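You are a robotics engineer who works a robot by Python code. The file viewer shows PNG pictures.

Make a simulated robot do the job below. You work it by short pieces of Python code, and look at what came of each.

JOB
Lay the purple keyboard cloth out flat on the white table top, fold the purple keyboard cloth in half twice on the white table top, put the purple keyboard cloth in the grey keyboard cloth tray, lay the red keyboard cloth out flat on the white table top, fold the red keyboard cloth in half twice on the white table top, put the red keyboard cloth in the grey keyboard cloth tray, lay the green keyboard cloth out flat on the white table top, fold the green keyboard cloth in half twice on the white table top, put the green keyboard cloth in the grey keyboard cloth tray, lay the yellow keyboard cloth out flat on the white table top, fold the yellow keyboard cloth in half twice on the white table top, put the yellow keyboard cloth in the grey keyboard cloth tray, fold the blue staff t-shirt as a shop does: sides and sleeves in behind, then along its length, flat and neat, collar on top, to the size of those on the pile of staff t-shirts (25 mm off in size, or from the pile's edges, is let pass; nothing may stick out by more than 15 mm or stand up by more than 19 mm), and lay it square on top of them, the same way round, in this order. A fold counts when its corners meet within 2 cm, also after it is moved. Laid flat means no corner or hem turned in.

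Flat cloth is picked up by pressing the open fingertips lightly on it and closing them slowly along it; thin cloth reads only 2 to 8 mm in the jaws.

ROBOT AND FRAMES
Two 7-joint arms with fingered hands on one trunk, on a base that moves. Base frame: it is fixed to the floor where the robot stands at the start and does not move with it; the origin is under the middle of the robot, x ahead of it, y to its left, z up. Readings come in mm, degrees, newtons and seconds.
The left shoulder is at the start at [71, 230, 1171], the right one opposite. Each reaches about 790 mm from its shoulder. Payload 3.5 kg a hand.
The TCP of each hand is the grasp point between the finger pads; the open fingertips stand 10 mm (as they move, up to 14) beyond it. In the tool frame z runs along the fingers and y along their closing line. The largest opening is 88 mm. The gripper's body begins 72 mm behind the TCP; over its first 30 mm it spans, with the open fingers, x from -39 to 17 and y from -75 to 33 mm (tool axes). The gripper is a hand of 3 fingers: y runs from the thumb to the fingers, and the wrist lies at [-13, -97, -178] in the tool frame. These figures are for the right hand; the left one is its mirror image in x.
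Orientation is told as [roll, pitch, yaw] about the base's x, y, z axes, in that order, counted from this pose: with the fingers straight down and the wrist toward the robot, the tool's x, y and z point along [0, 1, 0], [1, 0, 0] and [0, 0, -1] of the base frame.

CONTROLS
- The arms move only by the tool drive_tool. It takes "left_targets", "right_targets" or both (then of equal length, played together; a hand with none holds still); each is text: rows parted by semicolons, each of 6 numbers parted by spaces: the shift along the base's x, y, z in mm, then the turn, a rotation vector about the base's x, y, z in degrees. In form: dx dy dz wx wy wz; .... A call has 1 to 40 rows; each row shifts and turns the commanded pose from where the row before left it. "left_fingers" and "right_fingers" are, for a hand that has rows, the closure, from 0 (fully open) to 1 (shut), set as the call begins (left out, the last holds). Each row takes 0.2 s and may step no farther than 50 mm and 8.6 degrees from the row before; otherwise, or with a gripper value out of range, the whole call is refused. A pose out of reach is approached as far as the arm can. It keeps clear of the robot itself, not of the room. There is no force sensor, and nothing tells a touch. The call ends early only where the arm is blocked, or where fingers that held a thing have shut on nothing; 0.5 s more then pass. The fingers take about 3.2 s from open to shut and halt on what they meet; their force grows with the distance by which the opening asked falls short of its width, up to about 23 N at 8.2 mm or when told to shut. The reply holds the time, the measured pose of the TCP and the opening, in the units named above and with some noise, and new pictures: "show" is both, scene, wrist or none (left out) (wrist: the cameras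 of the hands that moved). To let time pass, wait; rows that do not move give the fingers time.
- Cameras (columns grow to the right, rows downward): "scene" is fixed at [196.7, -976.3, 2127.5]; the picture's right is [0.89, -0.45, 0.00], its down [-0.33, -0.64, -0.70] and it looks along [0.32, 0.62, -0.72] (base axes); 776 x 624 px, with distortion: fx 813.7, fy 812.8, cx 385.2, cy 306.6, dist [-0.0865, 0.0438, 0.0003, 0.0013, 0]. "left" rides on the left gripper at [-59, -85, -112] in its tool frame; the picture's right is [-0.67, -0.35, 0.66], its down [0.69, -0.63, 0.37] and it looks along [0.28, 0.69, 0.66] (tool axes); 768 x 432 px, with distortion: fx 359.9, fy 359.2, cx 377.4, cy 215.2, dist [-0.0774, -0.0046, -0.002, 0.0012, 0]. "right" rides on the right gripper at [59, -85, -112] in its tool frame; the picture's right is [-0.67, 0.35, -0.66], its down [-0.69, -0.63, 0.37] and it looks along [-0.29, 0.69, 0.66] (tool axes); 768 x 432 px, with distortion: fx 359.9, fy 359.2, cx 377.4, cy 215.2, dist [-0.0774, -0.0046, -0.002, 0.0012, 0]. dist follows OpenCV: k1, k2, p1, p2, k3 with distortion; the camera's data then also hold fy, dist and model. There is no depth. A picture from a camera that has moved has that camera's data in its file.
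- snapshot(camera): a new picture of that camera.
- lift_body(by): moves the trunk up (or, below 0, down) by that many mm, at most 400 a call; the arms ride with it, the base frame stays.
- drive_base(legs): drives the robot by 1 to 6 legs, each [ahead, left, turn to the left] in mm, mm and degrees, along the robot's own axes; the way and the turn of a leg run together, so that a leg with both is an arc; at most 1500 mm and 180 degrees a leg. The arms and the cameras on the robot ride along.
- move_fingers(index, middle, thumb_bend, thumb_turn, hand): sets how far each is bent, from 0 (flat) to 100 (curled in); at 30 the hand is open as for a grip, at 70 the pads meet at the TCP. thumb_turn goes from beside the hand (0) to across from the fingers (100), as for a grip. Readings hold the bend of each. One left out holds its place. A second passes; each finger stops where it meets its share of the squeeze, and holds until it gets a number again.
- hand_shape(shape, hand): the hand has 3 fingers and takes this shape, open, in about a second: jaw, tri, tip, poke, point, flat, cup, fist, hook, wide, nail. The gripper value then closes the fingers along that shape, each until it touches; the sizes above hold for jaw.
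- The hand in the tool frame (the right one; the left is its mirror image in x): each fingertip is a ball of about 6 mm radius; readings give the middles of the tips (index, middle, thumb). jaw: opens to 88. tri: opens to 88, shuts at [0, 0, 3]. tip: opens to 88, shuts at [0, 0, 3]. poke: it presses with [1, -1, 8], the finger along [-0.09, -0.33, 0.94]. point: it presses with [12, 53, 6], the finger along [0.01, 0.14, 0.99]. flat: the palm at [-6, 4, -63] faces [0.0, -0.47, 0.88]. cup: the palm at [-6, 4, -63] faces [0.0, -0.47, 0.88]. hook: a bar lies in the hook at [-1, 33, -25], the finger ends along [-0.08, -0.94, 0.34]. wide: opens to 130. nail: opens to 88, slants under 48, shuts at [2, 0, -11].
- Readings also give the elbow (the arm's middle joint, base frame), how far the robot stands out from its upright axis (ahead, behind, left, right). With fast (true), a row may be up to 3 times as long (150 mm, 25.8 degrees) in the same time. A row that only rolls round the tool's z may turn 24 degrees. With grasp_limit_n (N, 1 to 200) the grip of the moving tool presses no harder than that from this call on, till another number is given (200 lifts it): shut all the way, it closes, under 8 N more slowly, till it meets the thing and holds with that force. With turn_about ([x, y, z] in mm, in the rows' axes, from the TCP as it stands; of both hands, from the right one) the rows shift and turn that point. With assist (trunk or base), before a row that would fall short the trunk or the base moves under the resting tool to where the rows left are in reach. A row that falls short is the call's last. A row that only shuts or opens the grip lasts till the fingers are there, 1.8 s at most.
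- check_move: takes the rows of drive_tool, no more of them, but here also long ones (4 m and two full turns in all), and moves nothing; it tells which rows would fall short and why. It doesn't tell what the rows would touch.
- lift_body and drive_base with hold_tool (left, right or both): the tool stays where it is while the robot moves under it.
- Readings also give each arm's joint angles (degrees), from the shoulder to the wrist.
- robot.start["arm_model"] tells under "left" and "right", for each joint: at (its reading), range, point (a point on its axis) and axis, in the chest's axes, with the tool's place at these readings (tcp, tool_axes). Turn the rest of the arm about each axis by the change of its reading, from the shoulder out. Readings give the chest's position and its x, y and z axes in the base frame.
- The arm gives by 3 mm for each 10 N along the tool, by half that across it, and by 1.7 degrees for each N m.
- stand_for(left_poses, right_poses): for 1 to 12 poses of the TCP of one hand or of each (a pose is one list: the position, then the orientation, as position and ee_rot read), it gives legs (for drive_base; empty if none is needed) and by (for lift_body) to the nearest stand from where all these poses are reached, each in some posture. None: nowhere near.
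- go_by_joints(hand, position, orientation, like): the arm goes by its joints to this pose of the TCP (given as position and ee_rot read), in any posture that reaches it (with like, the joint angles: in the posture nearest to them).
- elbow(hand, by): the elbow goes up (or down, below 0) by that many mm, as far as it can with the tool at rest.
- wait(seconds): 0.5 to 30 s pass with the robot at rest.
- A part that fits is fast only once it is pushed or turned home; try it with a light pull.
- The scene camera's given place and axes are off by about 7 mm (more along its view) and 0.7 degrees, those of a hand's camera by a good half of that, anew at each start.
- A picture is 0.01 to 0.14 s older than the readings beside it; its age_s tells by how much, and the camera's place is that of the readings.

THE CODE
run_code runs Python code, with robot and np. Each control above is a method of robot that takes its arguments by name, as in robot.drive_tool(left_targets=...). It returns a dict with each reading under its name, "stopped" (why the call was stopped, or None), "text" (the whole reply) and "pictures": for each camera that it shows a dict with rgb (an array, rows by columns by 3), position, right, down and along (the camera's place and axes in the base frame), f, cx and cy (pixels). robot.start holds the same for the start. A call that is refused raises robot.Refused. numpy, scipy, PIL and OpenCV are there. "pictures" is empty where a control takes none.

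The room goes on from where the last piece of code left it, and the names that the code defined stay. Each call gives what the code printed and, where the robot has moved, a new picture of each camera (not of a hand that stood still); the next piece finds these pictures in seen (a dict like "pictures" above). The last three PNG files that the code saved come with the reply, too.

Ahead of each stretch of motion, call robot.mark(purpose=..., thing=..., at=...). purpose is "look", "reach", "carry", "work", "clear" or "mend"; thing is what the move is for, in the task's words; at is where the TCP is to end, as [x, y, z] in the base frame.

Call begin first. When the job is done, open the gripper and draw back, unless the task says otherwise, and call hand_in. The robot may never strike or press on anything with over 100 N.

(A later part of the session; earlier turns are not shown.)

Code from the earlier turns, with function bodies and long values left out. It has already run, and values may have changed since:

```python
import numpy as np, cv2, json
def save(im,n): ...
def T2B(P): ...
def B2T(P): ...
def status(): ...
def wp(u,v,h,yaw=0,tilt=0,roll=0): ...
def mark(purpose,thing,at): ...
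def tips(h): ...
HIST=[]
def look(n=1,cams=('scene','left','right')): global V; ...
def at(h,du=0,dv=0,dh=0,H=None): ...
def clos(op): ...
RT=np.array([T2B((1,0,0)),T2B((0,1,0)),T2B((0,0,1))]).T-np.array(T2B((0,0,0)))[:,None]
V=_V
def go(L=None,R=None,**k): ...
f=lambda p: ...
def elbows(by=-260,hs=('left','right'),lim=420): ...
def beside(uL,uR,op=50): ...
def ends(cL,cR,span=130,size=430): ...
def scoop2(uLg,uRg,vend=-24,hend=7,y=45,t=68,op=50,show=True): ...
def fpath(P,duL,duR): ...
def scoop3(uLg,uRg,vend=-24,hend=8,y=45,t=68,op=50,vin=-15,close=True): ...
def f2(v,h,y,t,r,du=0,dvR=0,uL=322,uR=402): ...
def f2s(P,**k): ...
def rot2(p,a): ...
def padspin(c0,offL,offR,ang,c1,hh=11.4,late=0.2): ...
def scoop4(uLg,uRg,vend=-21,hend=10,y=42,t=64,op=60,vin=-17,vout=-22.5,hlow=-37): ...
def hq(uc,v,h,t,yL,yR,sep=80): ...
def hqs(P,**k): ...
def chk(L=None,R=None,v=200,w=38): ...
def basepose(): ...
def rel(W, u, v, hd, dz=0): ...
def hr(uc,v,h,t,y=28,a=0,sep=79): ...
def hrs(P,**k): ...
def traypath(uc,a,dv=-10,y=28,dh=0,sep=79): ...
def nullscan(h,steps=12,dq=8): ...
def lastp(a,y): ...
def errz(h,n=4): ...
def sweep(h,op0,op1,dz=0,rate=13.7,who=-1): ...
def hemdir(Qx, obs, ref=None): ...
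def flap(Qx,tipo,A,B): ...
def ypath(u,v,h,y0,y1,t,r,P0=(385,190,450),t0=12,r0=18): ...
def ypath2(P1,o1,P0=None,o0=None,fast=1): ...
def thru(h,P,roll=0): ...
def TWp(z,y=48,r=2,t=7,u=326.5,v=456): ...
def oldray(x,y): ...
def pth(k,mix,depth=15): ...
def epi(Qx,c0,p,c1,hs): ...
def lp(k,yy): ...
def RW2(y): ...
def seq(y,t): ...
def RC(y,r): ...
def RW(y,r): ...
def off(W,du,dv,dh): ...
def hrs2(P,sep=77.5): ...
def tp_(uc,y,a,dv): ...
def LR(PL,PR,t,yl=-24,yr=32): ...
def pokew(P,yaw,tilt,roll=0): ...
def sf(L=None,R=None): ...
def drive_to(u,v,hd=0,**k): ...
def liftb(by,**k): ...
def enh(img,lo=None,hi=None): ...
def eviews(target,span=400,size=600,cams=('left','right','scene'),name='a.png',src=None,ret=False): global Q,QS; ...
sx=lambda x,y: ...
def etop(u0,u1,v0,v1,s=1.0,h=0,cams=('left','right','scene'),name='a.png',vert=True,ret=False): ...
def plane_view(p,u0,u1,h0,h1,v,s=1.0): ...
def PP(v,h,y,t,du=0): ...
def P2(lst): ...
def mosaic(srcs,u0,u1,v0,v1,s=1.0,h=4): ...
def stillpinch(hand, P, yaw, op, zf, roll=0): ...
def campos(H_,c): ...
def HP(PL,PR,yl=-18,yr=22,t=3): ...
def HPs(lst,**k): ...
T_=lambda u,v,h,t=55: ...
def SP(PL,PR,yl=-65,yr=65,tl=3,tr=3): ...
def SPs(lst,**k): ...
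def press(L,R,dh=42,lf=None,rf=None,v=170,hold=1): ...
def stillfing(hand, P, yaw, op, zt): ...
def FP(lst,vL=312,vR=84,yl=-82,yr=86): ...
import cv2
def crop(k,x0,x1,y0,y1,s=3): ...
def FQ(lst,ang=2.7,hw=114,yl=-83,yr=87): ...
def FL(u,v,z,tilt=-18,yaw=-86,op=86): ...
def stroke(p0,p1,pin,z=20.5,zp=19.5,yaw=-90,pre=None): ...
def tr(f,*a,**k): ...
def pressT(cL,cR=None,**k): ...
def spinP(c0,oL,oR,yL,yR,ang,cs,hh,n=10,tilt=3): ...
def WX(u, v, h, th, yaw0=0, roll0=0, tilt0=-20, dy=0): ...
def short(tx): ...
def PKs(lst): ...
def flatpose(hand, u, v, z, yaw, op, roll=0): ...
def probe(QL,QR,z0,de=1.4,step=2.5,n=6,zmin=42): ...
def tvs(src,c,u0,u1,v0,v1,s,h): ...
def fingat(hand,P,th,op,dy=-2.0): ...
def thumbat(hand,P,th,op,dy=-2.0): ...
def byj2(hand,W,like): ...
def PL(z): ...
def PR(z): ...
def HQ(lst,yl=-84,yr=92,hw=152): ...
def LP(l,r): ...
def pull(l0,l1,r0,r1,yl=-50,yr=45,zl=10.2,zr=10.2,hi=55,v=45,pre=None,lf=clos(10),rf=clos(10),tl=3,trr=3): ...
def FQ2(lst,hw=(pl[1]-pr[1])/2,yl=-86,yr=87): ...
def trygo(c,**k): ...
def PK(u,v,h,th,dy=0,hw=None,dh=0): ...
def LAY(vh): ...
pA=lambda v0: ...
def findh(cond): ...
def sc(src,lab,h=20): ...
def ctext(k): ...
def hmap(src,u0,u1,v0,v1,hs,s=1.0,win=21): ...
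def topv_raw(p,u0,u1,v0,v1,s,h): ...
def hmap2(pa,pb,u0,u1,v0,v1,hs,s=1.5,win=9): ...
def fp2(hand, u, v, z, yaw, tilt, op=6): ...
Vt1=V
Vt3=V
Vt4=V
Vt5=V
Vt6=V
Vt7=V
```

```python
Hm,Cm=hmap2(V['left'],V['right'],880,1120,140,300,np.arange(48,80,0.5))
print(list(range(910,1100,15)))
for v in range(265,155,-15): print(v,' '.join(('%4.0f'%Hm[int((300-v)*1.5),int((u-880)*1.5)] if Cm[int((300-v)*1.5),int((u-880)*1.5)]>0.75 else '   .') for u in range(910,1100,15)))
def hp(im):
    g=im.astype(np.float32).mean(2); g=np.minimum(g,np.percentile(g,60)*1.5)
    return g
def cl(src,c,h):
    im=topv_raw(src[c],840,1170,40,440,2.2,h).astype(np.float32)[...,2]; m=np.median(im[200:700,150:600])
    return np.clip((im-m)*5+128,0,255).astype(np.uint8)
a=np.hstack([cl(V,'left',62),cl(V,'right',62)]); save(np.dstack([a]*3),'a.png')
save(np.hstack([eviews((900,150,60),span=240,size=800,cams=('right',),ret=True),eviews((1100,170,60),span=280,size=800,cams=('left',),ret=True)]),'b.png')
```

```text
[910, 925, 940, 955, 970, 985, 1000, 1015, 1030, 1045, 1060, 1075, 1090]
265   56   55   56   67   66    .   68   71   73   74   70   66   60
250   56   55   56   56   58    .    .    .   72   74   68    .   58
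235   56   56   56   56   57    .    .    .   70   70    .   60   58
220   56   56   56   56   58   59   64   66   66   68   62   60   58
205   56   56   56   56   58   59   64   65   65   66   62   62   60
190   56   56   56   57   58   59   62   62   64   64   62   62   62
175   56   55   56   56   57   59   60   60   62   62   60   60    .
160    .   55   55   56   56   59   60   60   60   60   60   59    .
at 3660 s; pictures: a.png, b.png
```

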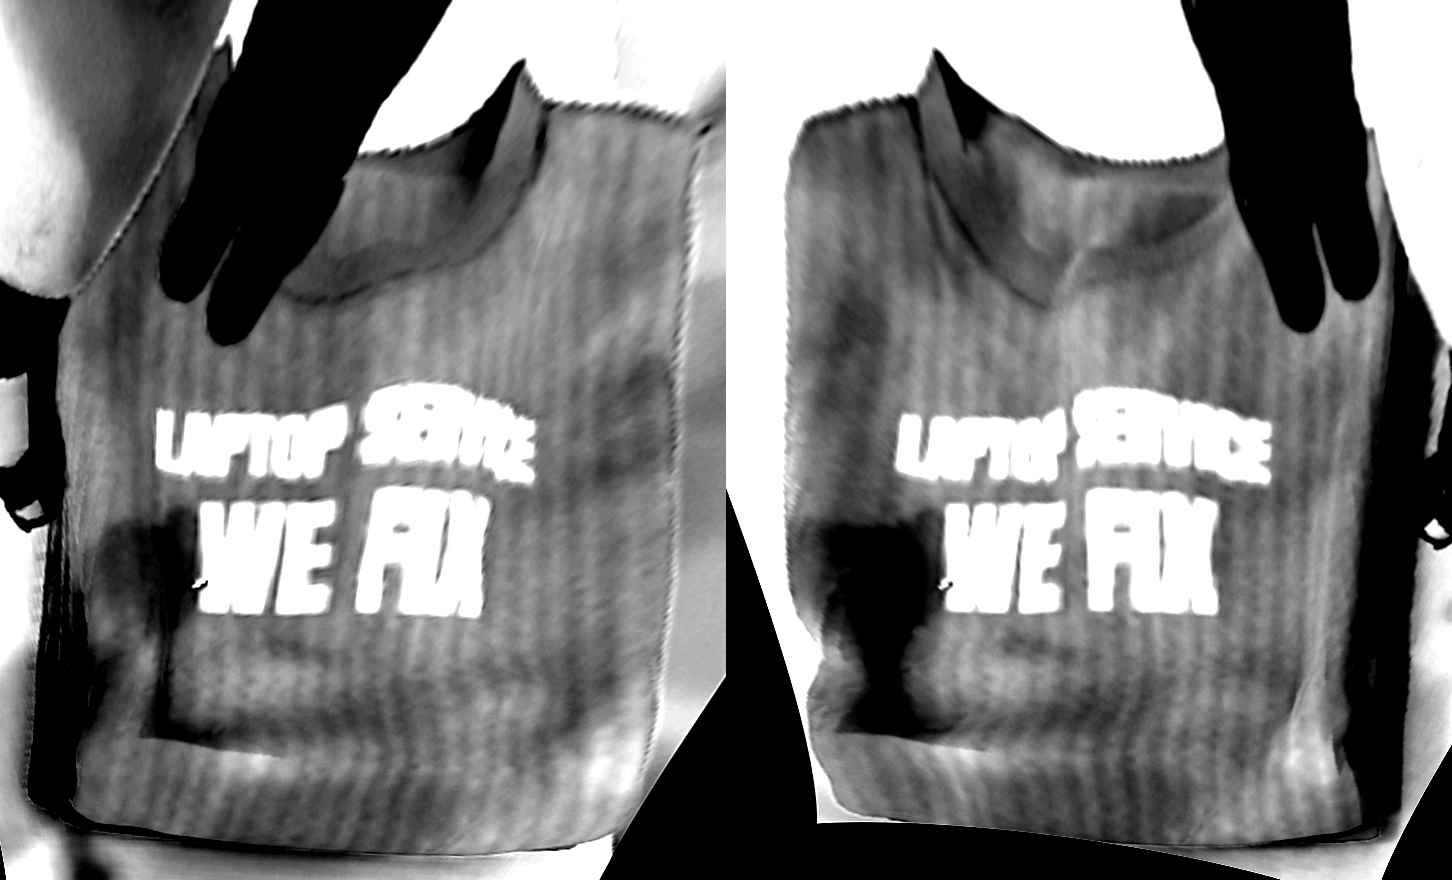

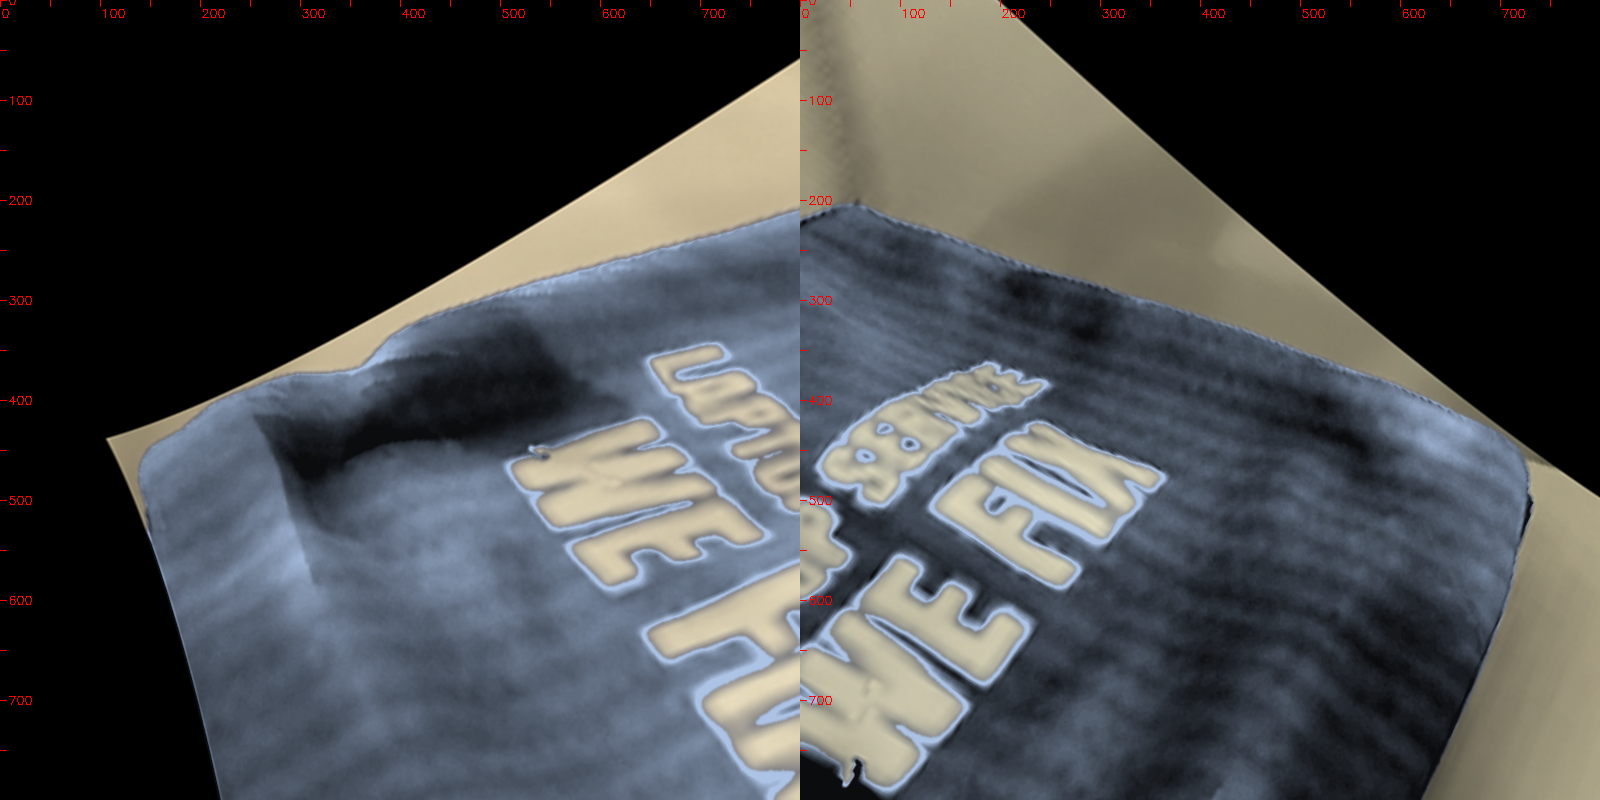

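```python
mark('look','blue staff t-shirt',(1095,30,92))
tr(trygo,[(None,[wp(1120,70,140,15,30,0),wp(1095,30,h,y,t,0)]) for h,y,t in((90,12,55),(85,12,50),(80,8,45))],v=130,w=40,hold=1)
status(); look(4); Vu=V
cp=B2T(V['right']['position']); print(cp.round(1))
def sideview(src,c,vp,u0=840,u1=1180,h0=20,h1=100,s=5):
    p=src[c]; U,Hh=np.meshgrid(np.arange(u0,u1,1/s),np.arange(h1,h0,-1/s))
    P=np.stack([U.ravel(),np.full(U.size,vp),Hh.ravel()],1); PB=np.array(T2B([0,0,0]))+P@RT.T
    d=PB-np.array(p['position']); z=d@np.array(p['along']); x=d@np.array(p['right'])/z; y=d@np.array(p['down'])/z
    k=p['dist']; r2=x*x+y*y; fr=1+k[0]*r2+k[1]*r2**2+k[4]*r2**3
    X=(p['cx']+p['f']*(x*fr+2*k[2]*x*y+k[3]*(r2+2*x*x))).astype(np.float32).reshape(U.shape); Y=(p['cy']+p['fy']*(y*fr+k[2]*(r2+2*y*y)+2*k[3]*x*y)).astype(np.float32).reshape(U.shape)
    im=np.clip((cv2.remap(np.ascontiguousarray(p['rgb']),X,Y,cv2.INTER_CUBIC)/255.)**0.6*320,0,255).astype(np.uint8).copy()
    for h in range(h0,h1,10): cv2.line(im,(0,int((h1-h)*s)),(im.shape[1],int((h1-h)*s)),(0,255,255),1); cv2.putText(im,str(h),(2,int((h1-h)*s)-2),0,0.45,(255,0,0),1)
    for u in range(850,u1,50): cv2.putText(im,str(u),(int((u-u0)*s),14),0,0.5,(255,0,0),1); cv2.line(im,(int((u-u0)*s),0),(int((u-u0)*s),25),(255,0,0),1)
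    cv2.putText(im,'v=%d'%vp,(60,40),0,0.7,(255,0,0),2)
    return im
save(np.vstack([sideview(V,'right',vp) for vp in(95,270)]),'a.png')
```

```text
left T [869.7 149.6 174.4] ytr [-45.    6.    0.1] open 42.8 err [-0.3 -0.4 -0.6] elbow [501.2 148.6 315. ] q [ 90.  29. -66. 102.  73. -94.  96.]
right T [1094.1   28.8   89.5] ytr [11.8 55.   0.4] open 42.4 err [-0.9 -1.2 -0.5] elbow [1030.6 -429.3  103. ] q [ -4.  39.  12. 107. 134. -38. -71.]
t 3661.8 base [ 610.1 -303.3] -20.6 chest [ 622.9 -280.1  337.9] bow 10.3 [-196.0, 259.0] stopped None
[1067.3 -123.8   86.6]
at 3662 s; pictures: scene, right, a.png
```

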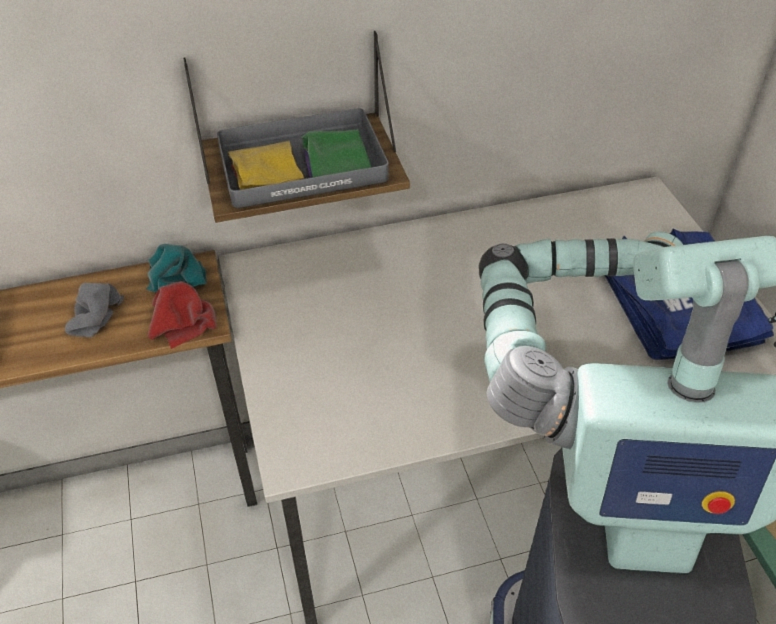

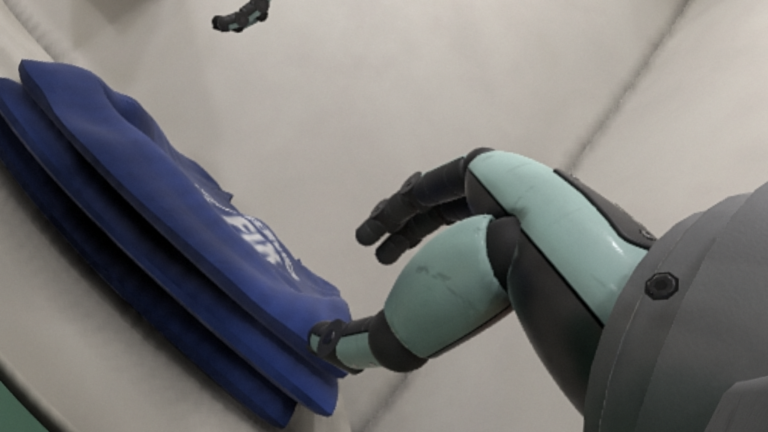

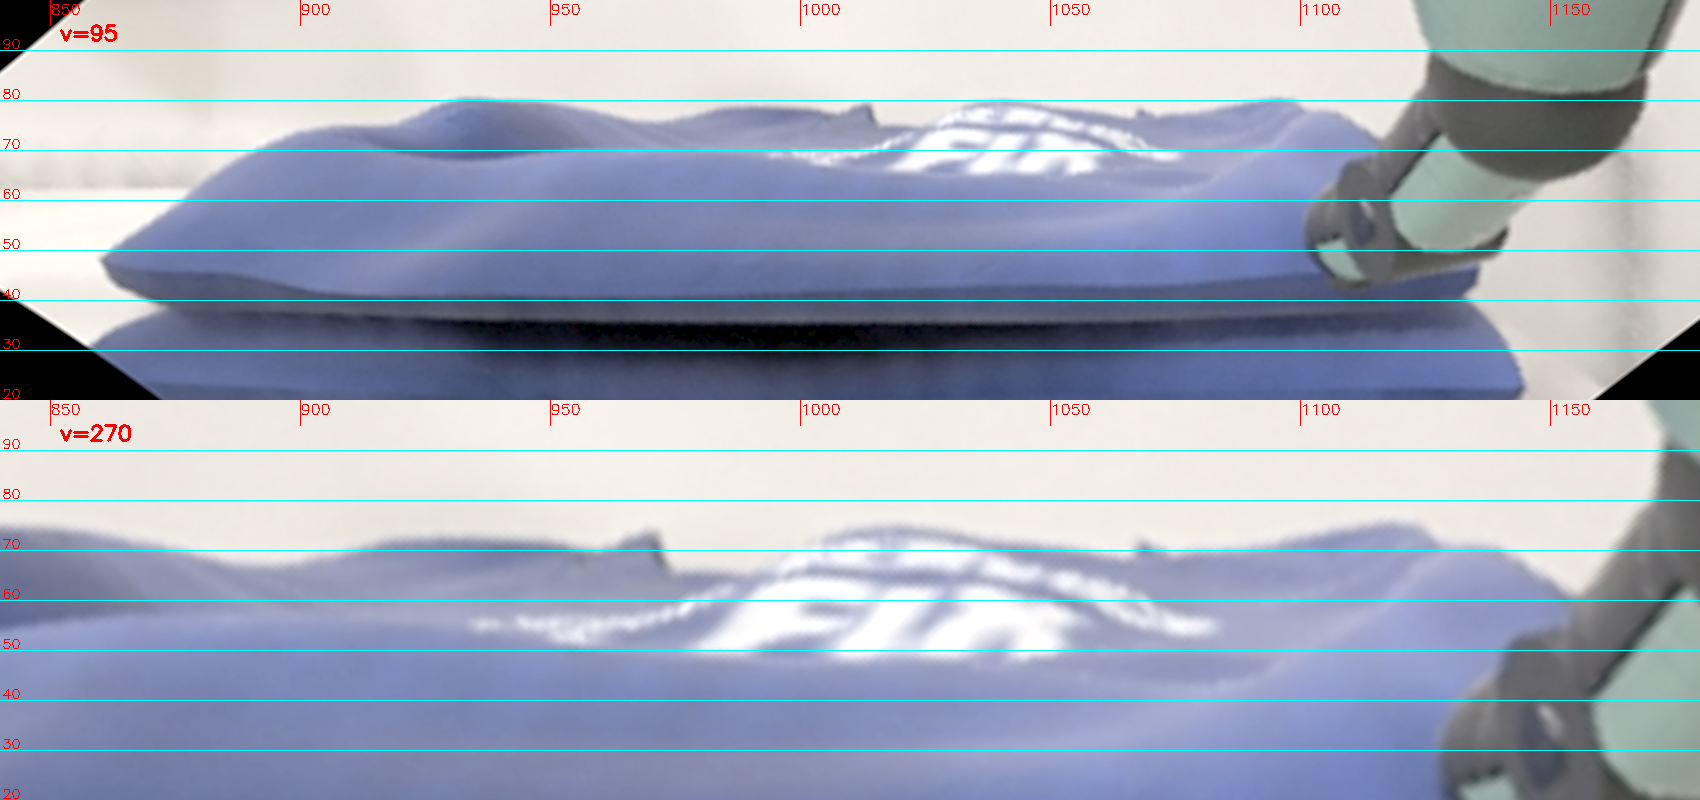

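```python
for i in(821,):
    for c in('left','right'): print(i,c,B2T(HIST[i][c]['position']).round(0))
save(np.vstack([sideview(HIST[821],'right',170,h0=30,h1=100),sideview(HIST[821],'left',150,h0=30,h1=100),sideview(Vu,'right',170,h0=30,h1=100),sideview(Vu,'right',60,h0=-10,h1=90)]),'a.png')
save(np.vstack([sideview(Vt6,'right',170,h0=30,h1=110),sideview(Vt6,'left',120,h0=30,h1=110)]),'b.png')
for c in('left','right'): print(B2T(Vt6[c]['position']).round(0))
```

```text
821 left [961. -85. 112.]
821 right [1034.  -84.  117.]
[981.  -7. 171.]
[1018.    1.  172.]
at 3662 s; pictures: a.png, b.png
```

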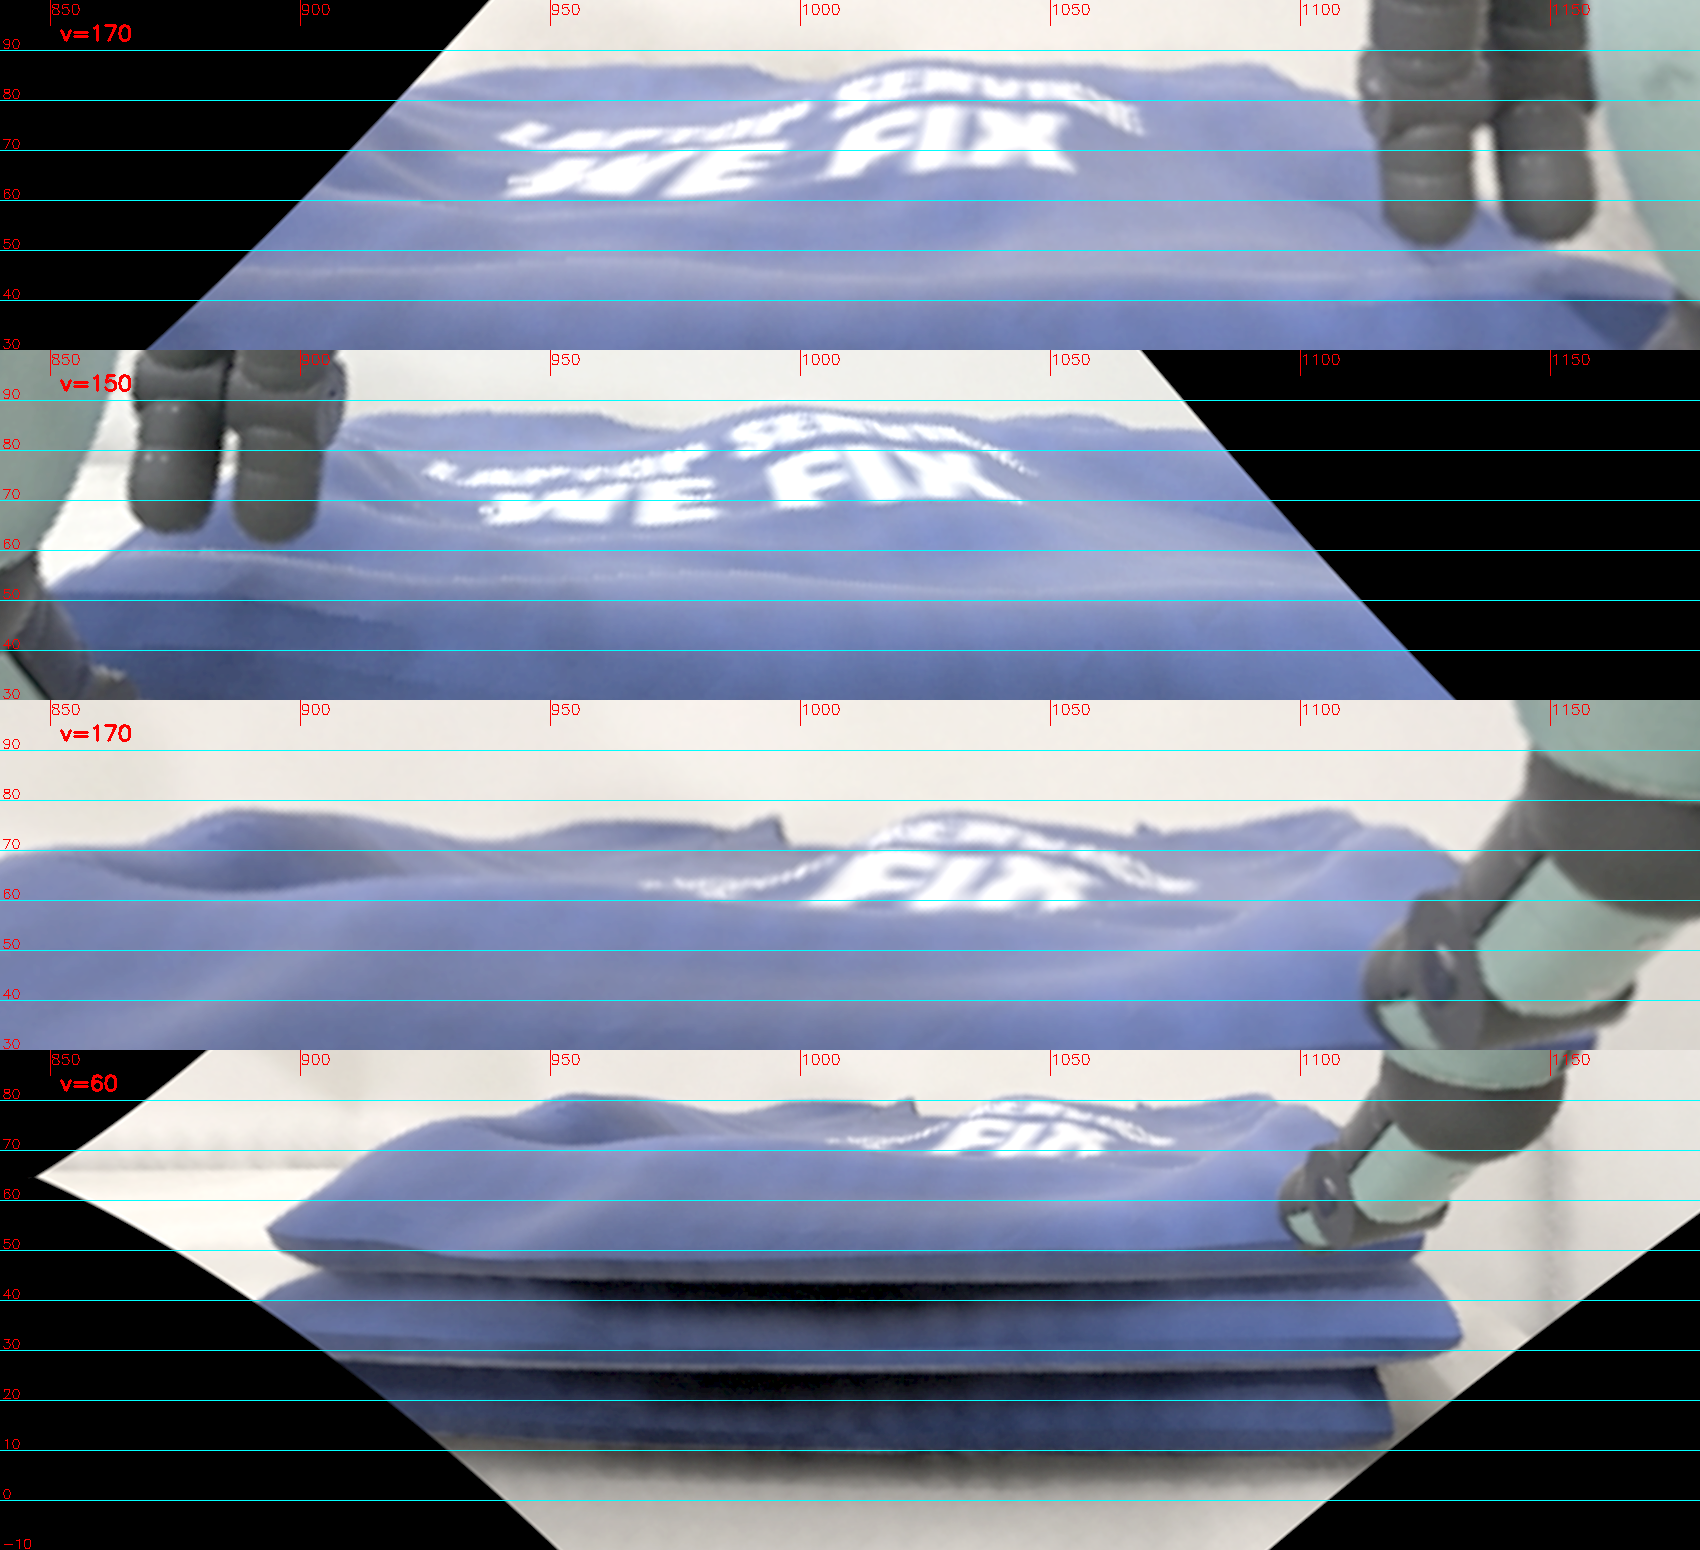

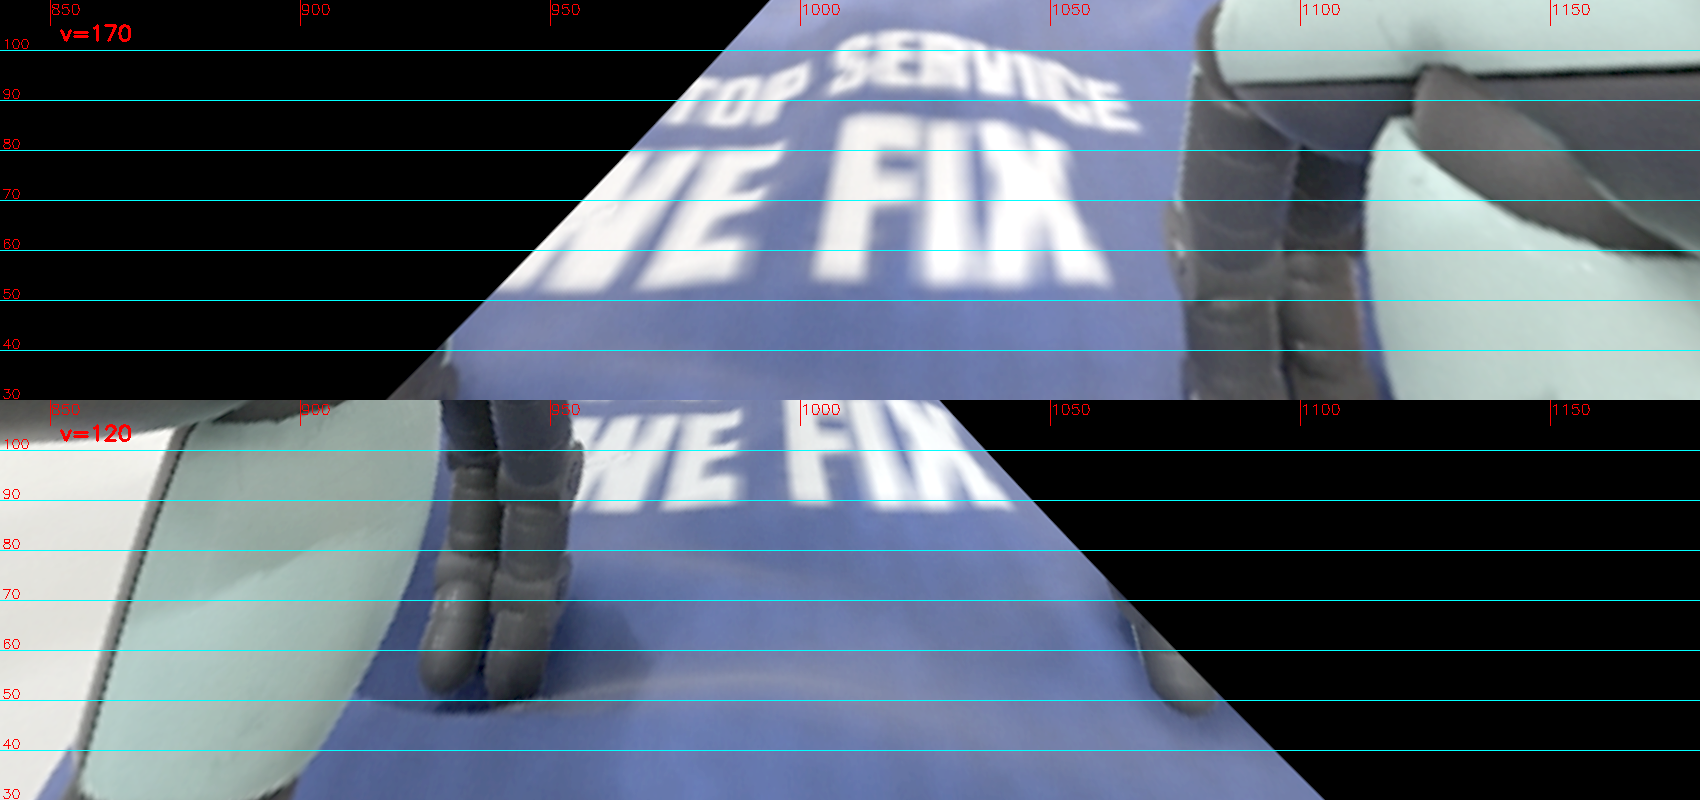

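```python
mark('work','blue staff t-shirt',(1112,128,60))
sel=None
for yl in(-8,-15,-22):
    QL=lambda z,yl=yl: flatpose('left',898,174,z,yl,38); QR=lambda z: flatpose('right',1099,128,z,0,40)
    Lw=[QL(125),QL(92),QL(58),off(QL(56),-12,0,0)]; Rw=[wp(1098,75,118,6,28,0),QR(92),QR(58),off(QR(56),12,0,0)]
    ok,n,tx=chk(Lw,Rw,120); print(yl,ok,'' if ok else short(tx))
    if ok: sel=yl; break
assert sel is not None
go(L=Lw[:2],R=Rw[:2],lf=clos(38),rf=clos(40),v=120,w=40)
look(2); Vv0=V
go(L=off(QL(60),-2,0,0),R=off(QR(60),2,0,0),v=40,hold=1); print(errz('left'),errz('right'))
z=probe(lambda z:off(QL(z),-2,0,0),lambda z:off(QR(z),2,0,0),58,de=0.5,step=2.0,n=3,zmin=53.5); print(z)
look(2); Vv1=V
tr(go,L=at('left',-9,0,0),R=at('right',9,0,0),v=14,hold=1); print(errz('left'),errz('right'),tips('left'),tips('right'))
look(2); Vv2=V
save(np.vstack([np.hstack([eviews((895,165,55),span=220,size=560,cams=('left',),src=s_,ret=True),eviews((1103,125,55),span=220,size=560,cams=('right',),src=s_,ret=True)])[80:500] for s_ in(Vv0,Vv1,Vv2)]),'a.png')
save(np.hstack([tvs(s_,'scene',810,1190,20,470,1.6,50) for s_ in(Vv0,Vv1,Vv2)]),'b.png')
```

```text
-8 True 
[-0.1 -0.4 -0.5] [-0.9 -1.  -0.3]
base [-0.  -0.5]
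[56. 56.] [0.5 1. ] [np.float64(55.90024921274403), np.float64(56.875833427662656)]
[56. 56.]
[-0.5 -0.8 -0.1] [-2.  -0.3  0.4] [[894.7 197.2  56.1]
 [881.2 198.9  56.2]
 [882.6 147.   54.8]] [[1103.3  153.8   57.5]
 [1117.   153.9   57.1]
 [1108.4  101.2   56.8]]
at 3672 s; pictures: scene, right, left, a.png, b.png
```

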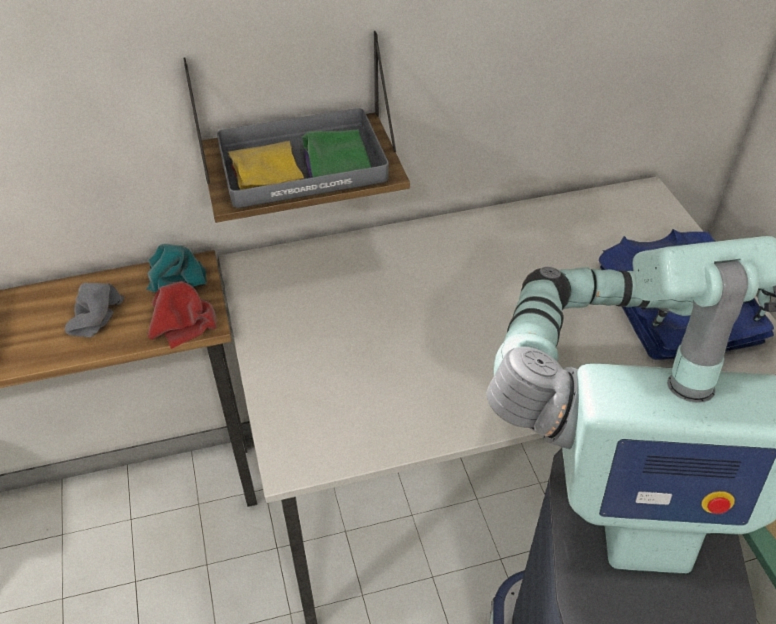

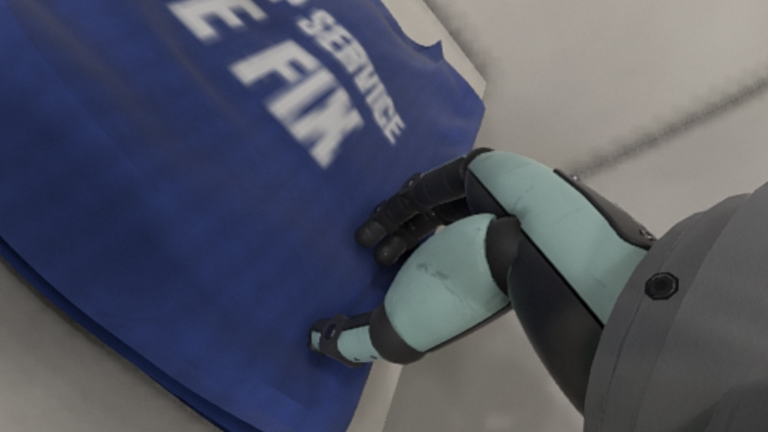

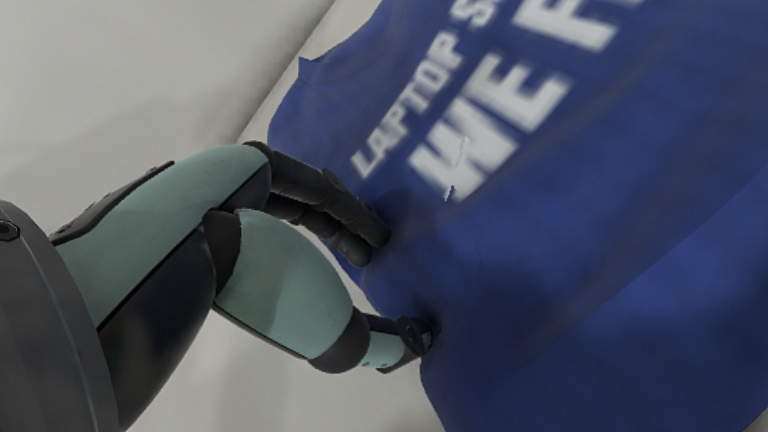

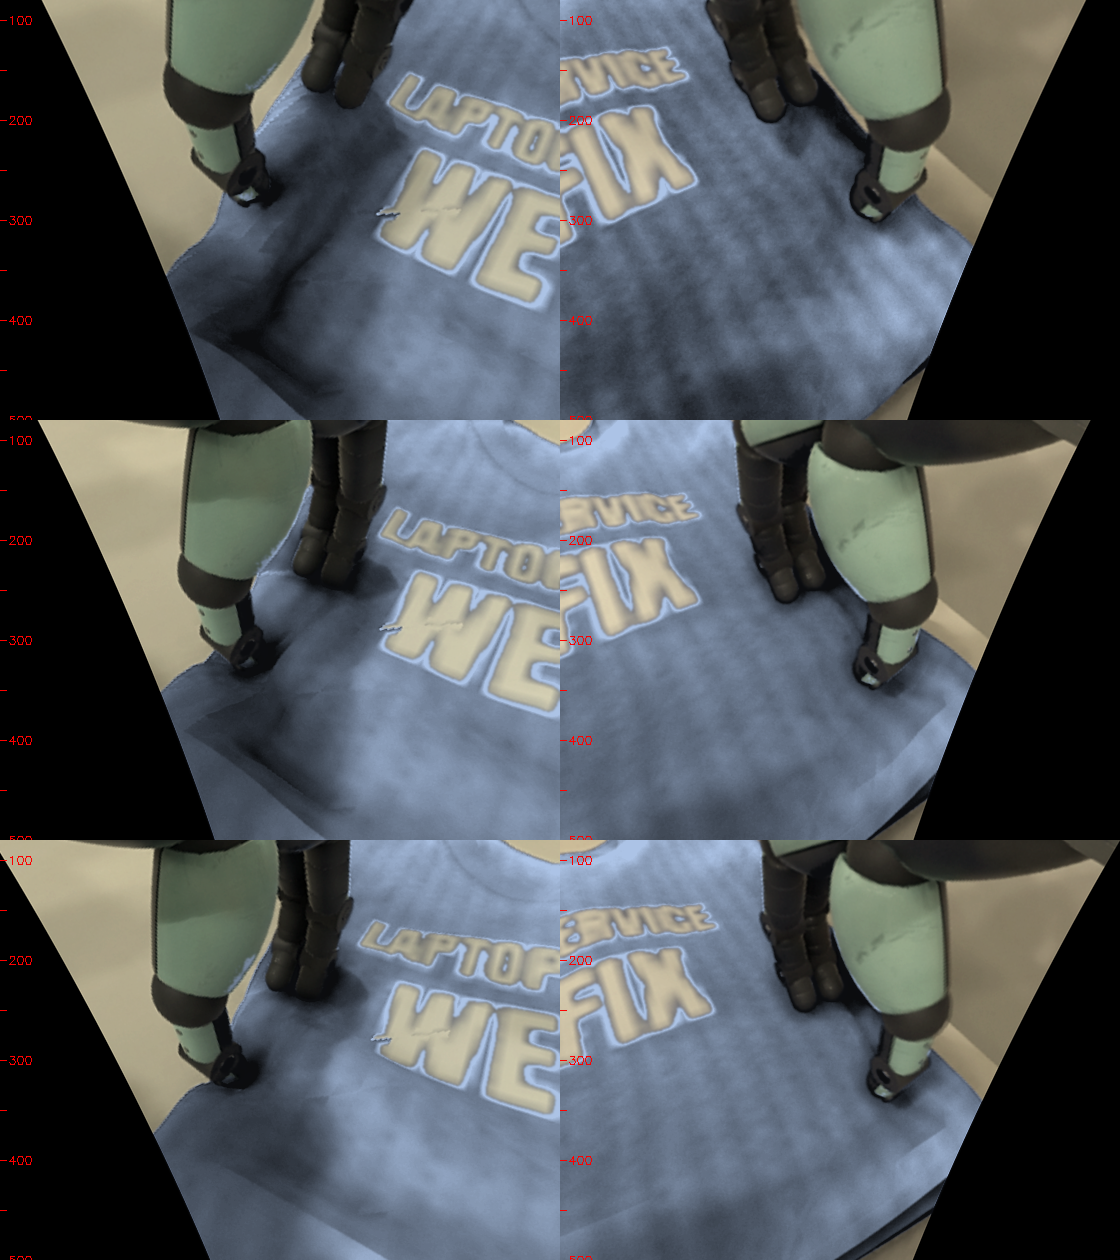

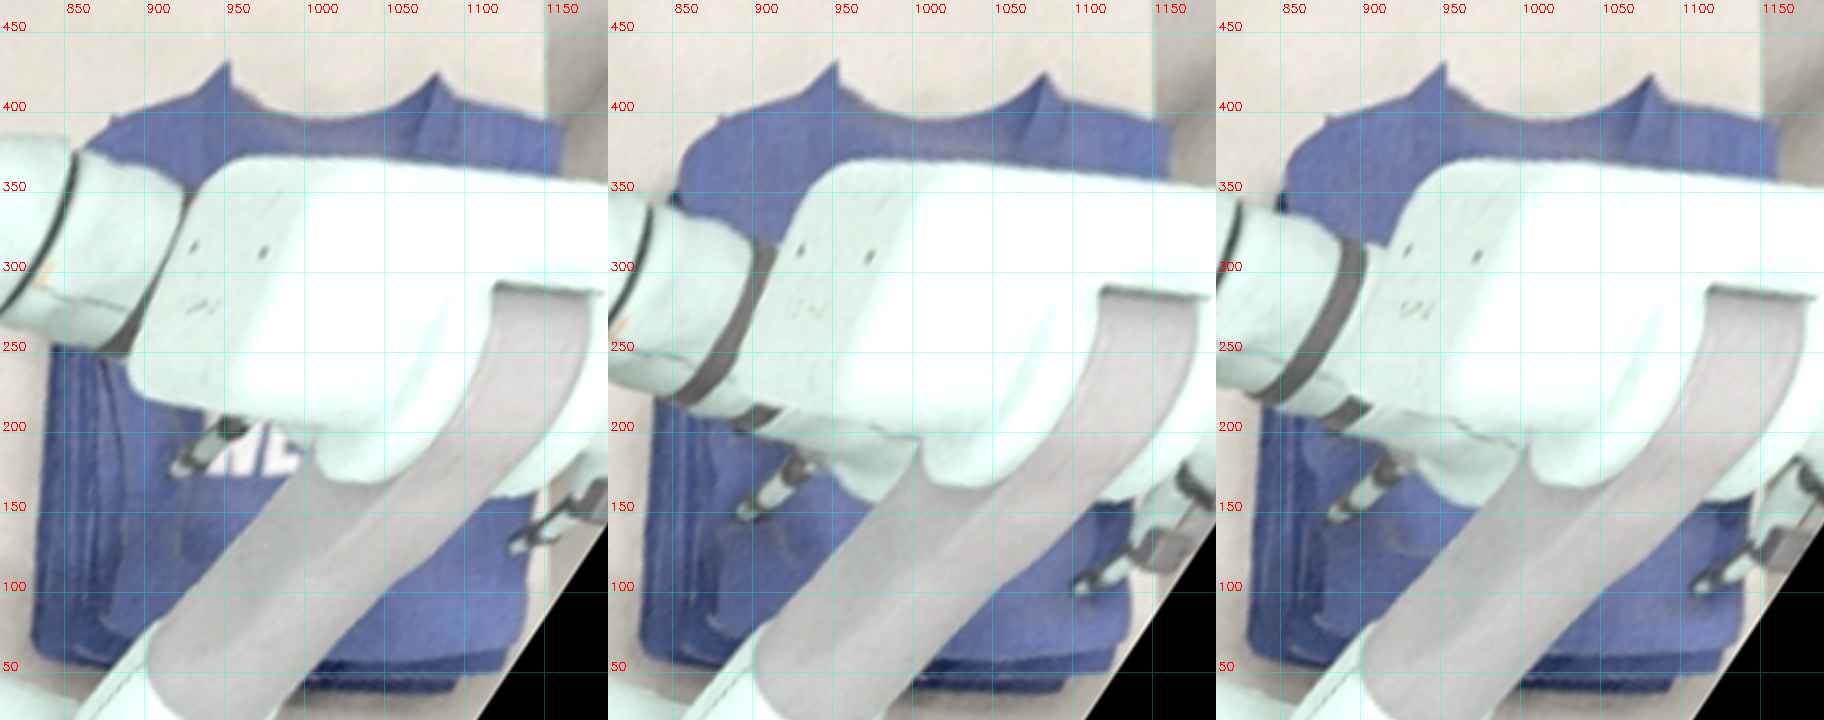

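```python
mark('work','blue staff t-shirt',(1035,265,60))
QR=lambda z: flatpose('right',1036,266,z,3,36)
tr(trygo,[([at('left',0,0,35),wp(860,150,170,-45,6,0)],[at('right',0,0,38),QR(100)])],rf=clos(36),v=[70,140])
look(2); Vw0=V
z=probe(None,QR,63,de=0.9,step=2.0,n=5,zmin=54); print(z)
look(2); Vw1=V
mark('clear','blue staff t-shirt',(1105,25,88))
tr(trygo,[(None,[QR(105),wp(1085,130,128,10,22,0),wp(1112,25,88,y,55,0)]) for y in(16,12)],rf=clos(10),v=[70,150,120],w=40,hold=1)
status(); look(4); Vw2=V; print(B2T(V['right']['position']).round(1))
save(np.vstack([sideview(Vu,'right',170,h0=30,h1=100),sideview(V,'right',170,h0=30,h1=100),sideview(V,'right',95,h0=20,h1=100)]),'a.png')
save(np.hstack([tvs(s_,'left',820,1190,30,470,1.6,58) for s_ in(Vw0,Vw1,Vw2)]),'b.png')
```

```text
base [0.1]
[61.] [0.] [np.float64(60.03441082245297)]
[59.] [0.5] [np.float64(58.53441082245297)]
[57.] [0.5] [np.float64(56.53441082245297)]
[55.] [1.9] [np.float64(54.59604405294874)]
[55.]
!! stopped in row 5 (right hand): the held thing left the tool; the commanded pose is now the measured one ["right joints allow a turn about the tool's z of: [110.0, -50.0]", 'stopped in row 5 (right hand): the held thing left the tool; the commanded pose is now the measured one']
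EXC move fell short
left T [860.1 149.6 169.4] ytr [-44.8   6.    0.1] open 38.4 err [ 0.1 -0.4 -0.6] elbow [491.4 151.7 320. ] q [ 90.  31. -68. 104.  73. -93.  98.]
right T [1036.9  262.6  109.2] ytr [3.6 4.2 0.1] open 10.4 err [0. 0. 0.] elbow [1085.9 -131.7  240. ] q [ 65.  45. -38.  74.  78. -71.  29.]
t 3683.5 base [ 610.  -303.4] -20.6 chest [ 623.2 -278.8  337.6] bow 10.4 [-196.0, 258.0] stopped stopped in row 5 (right hand): the held thing left the tool; the commanded pose is now the measured one
[985.1 164.8 217.8]
at 3683 s; pictures: scene, right, left, a.png, b.png
```

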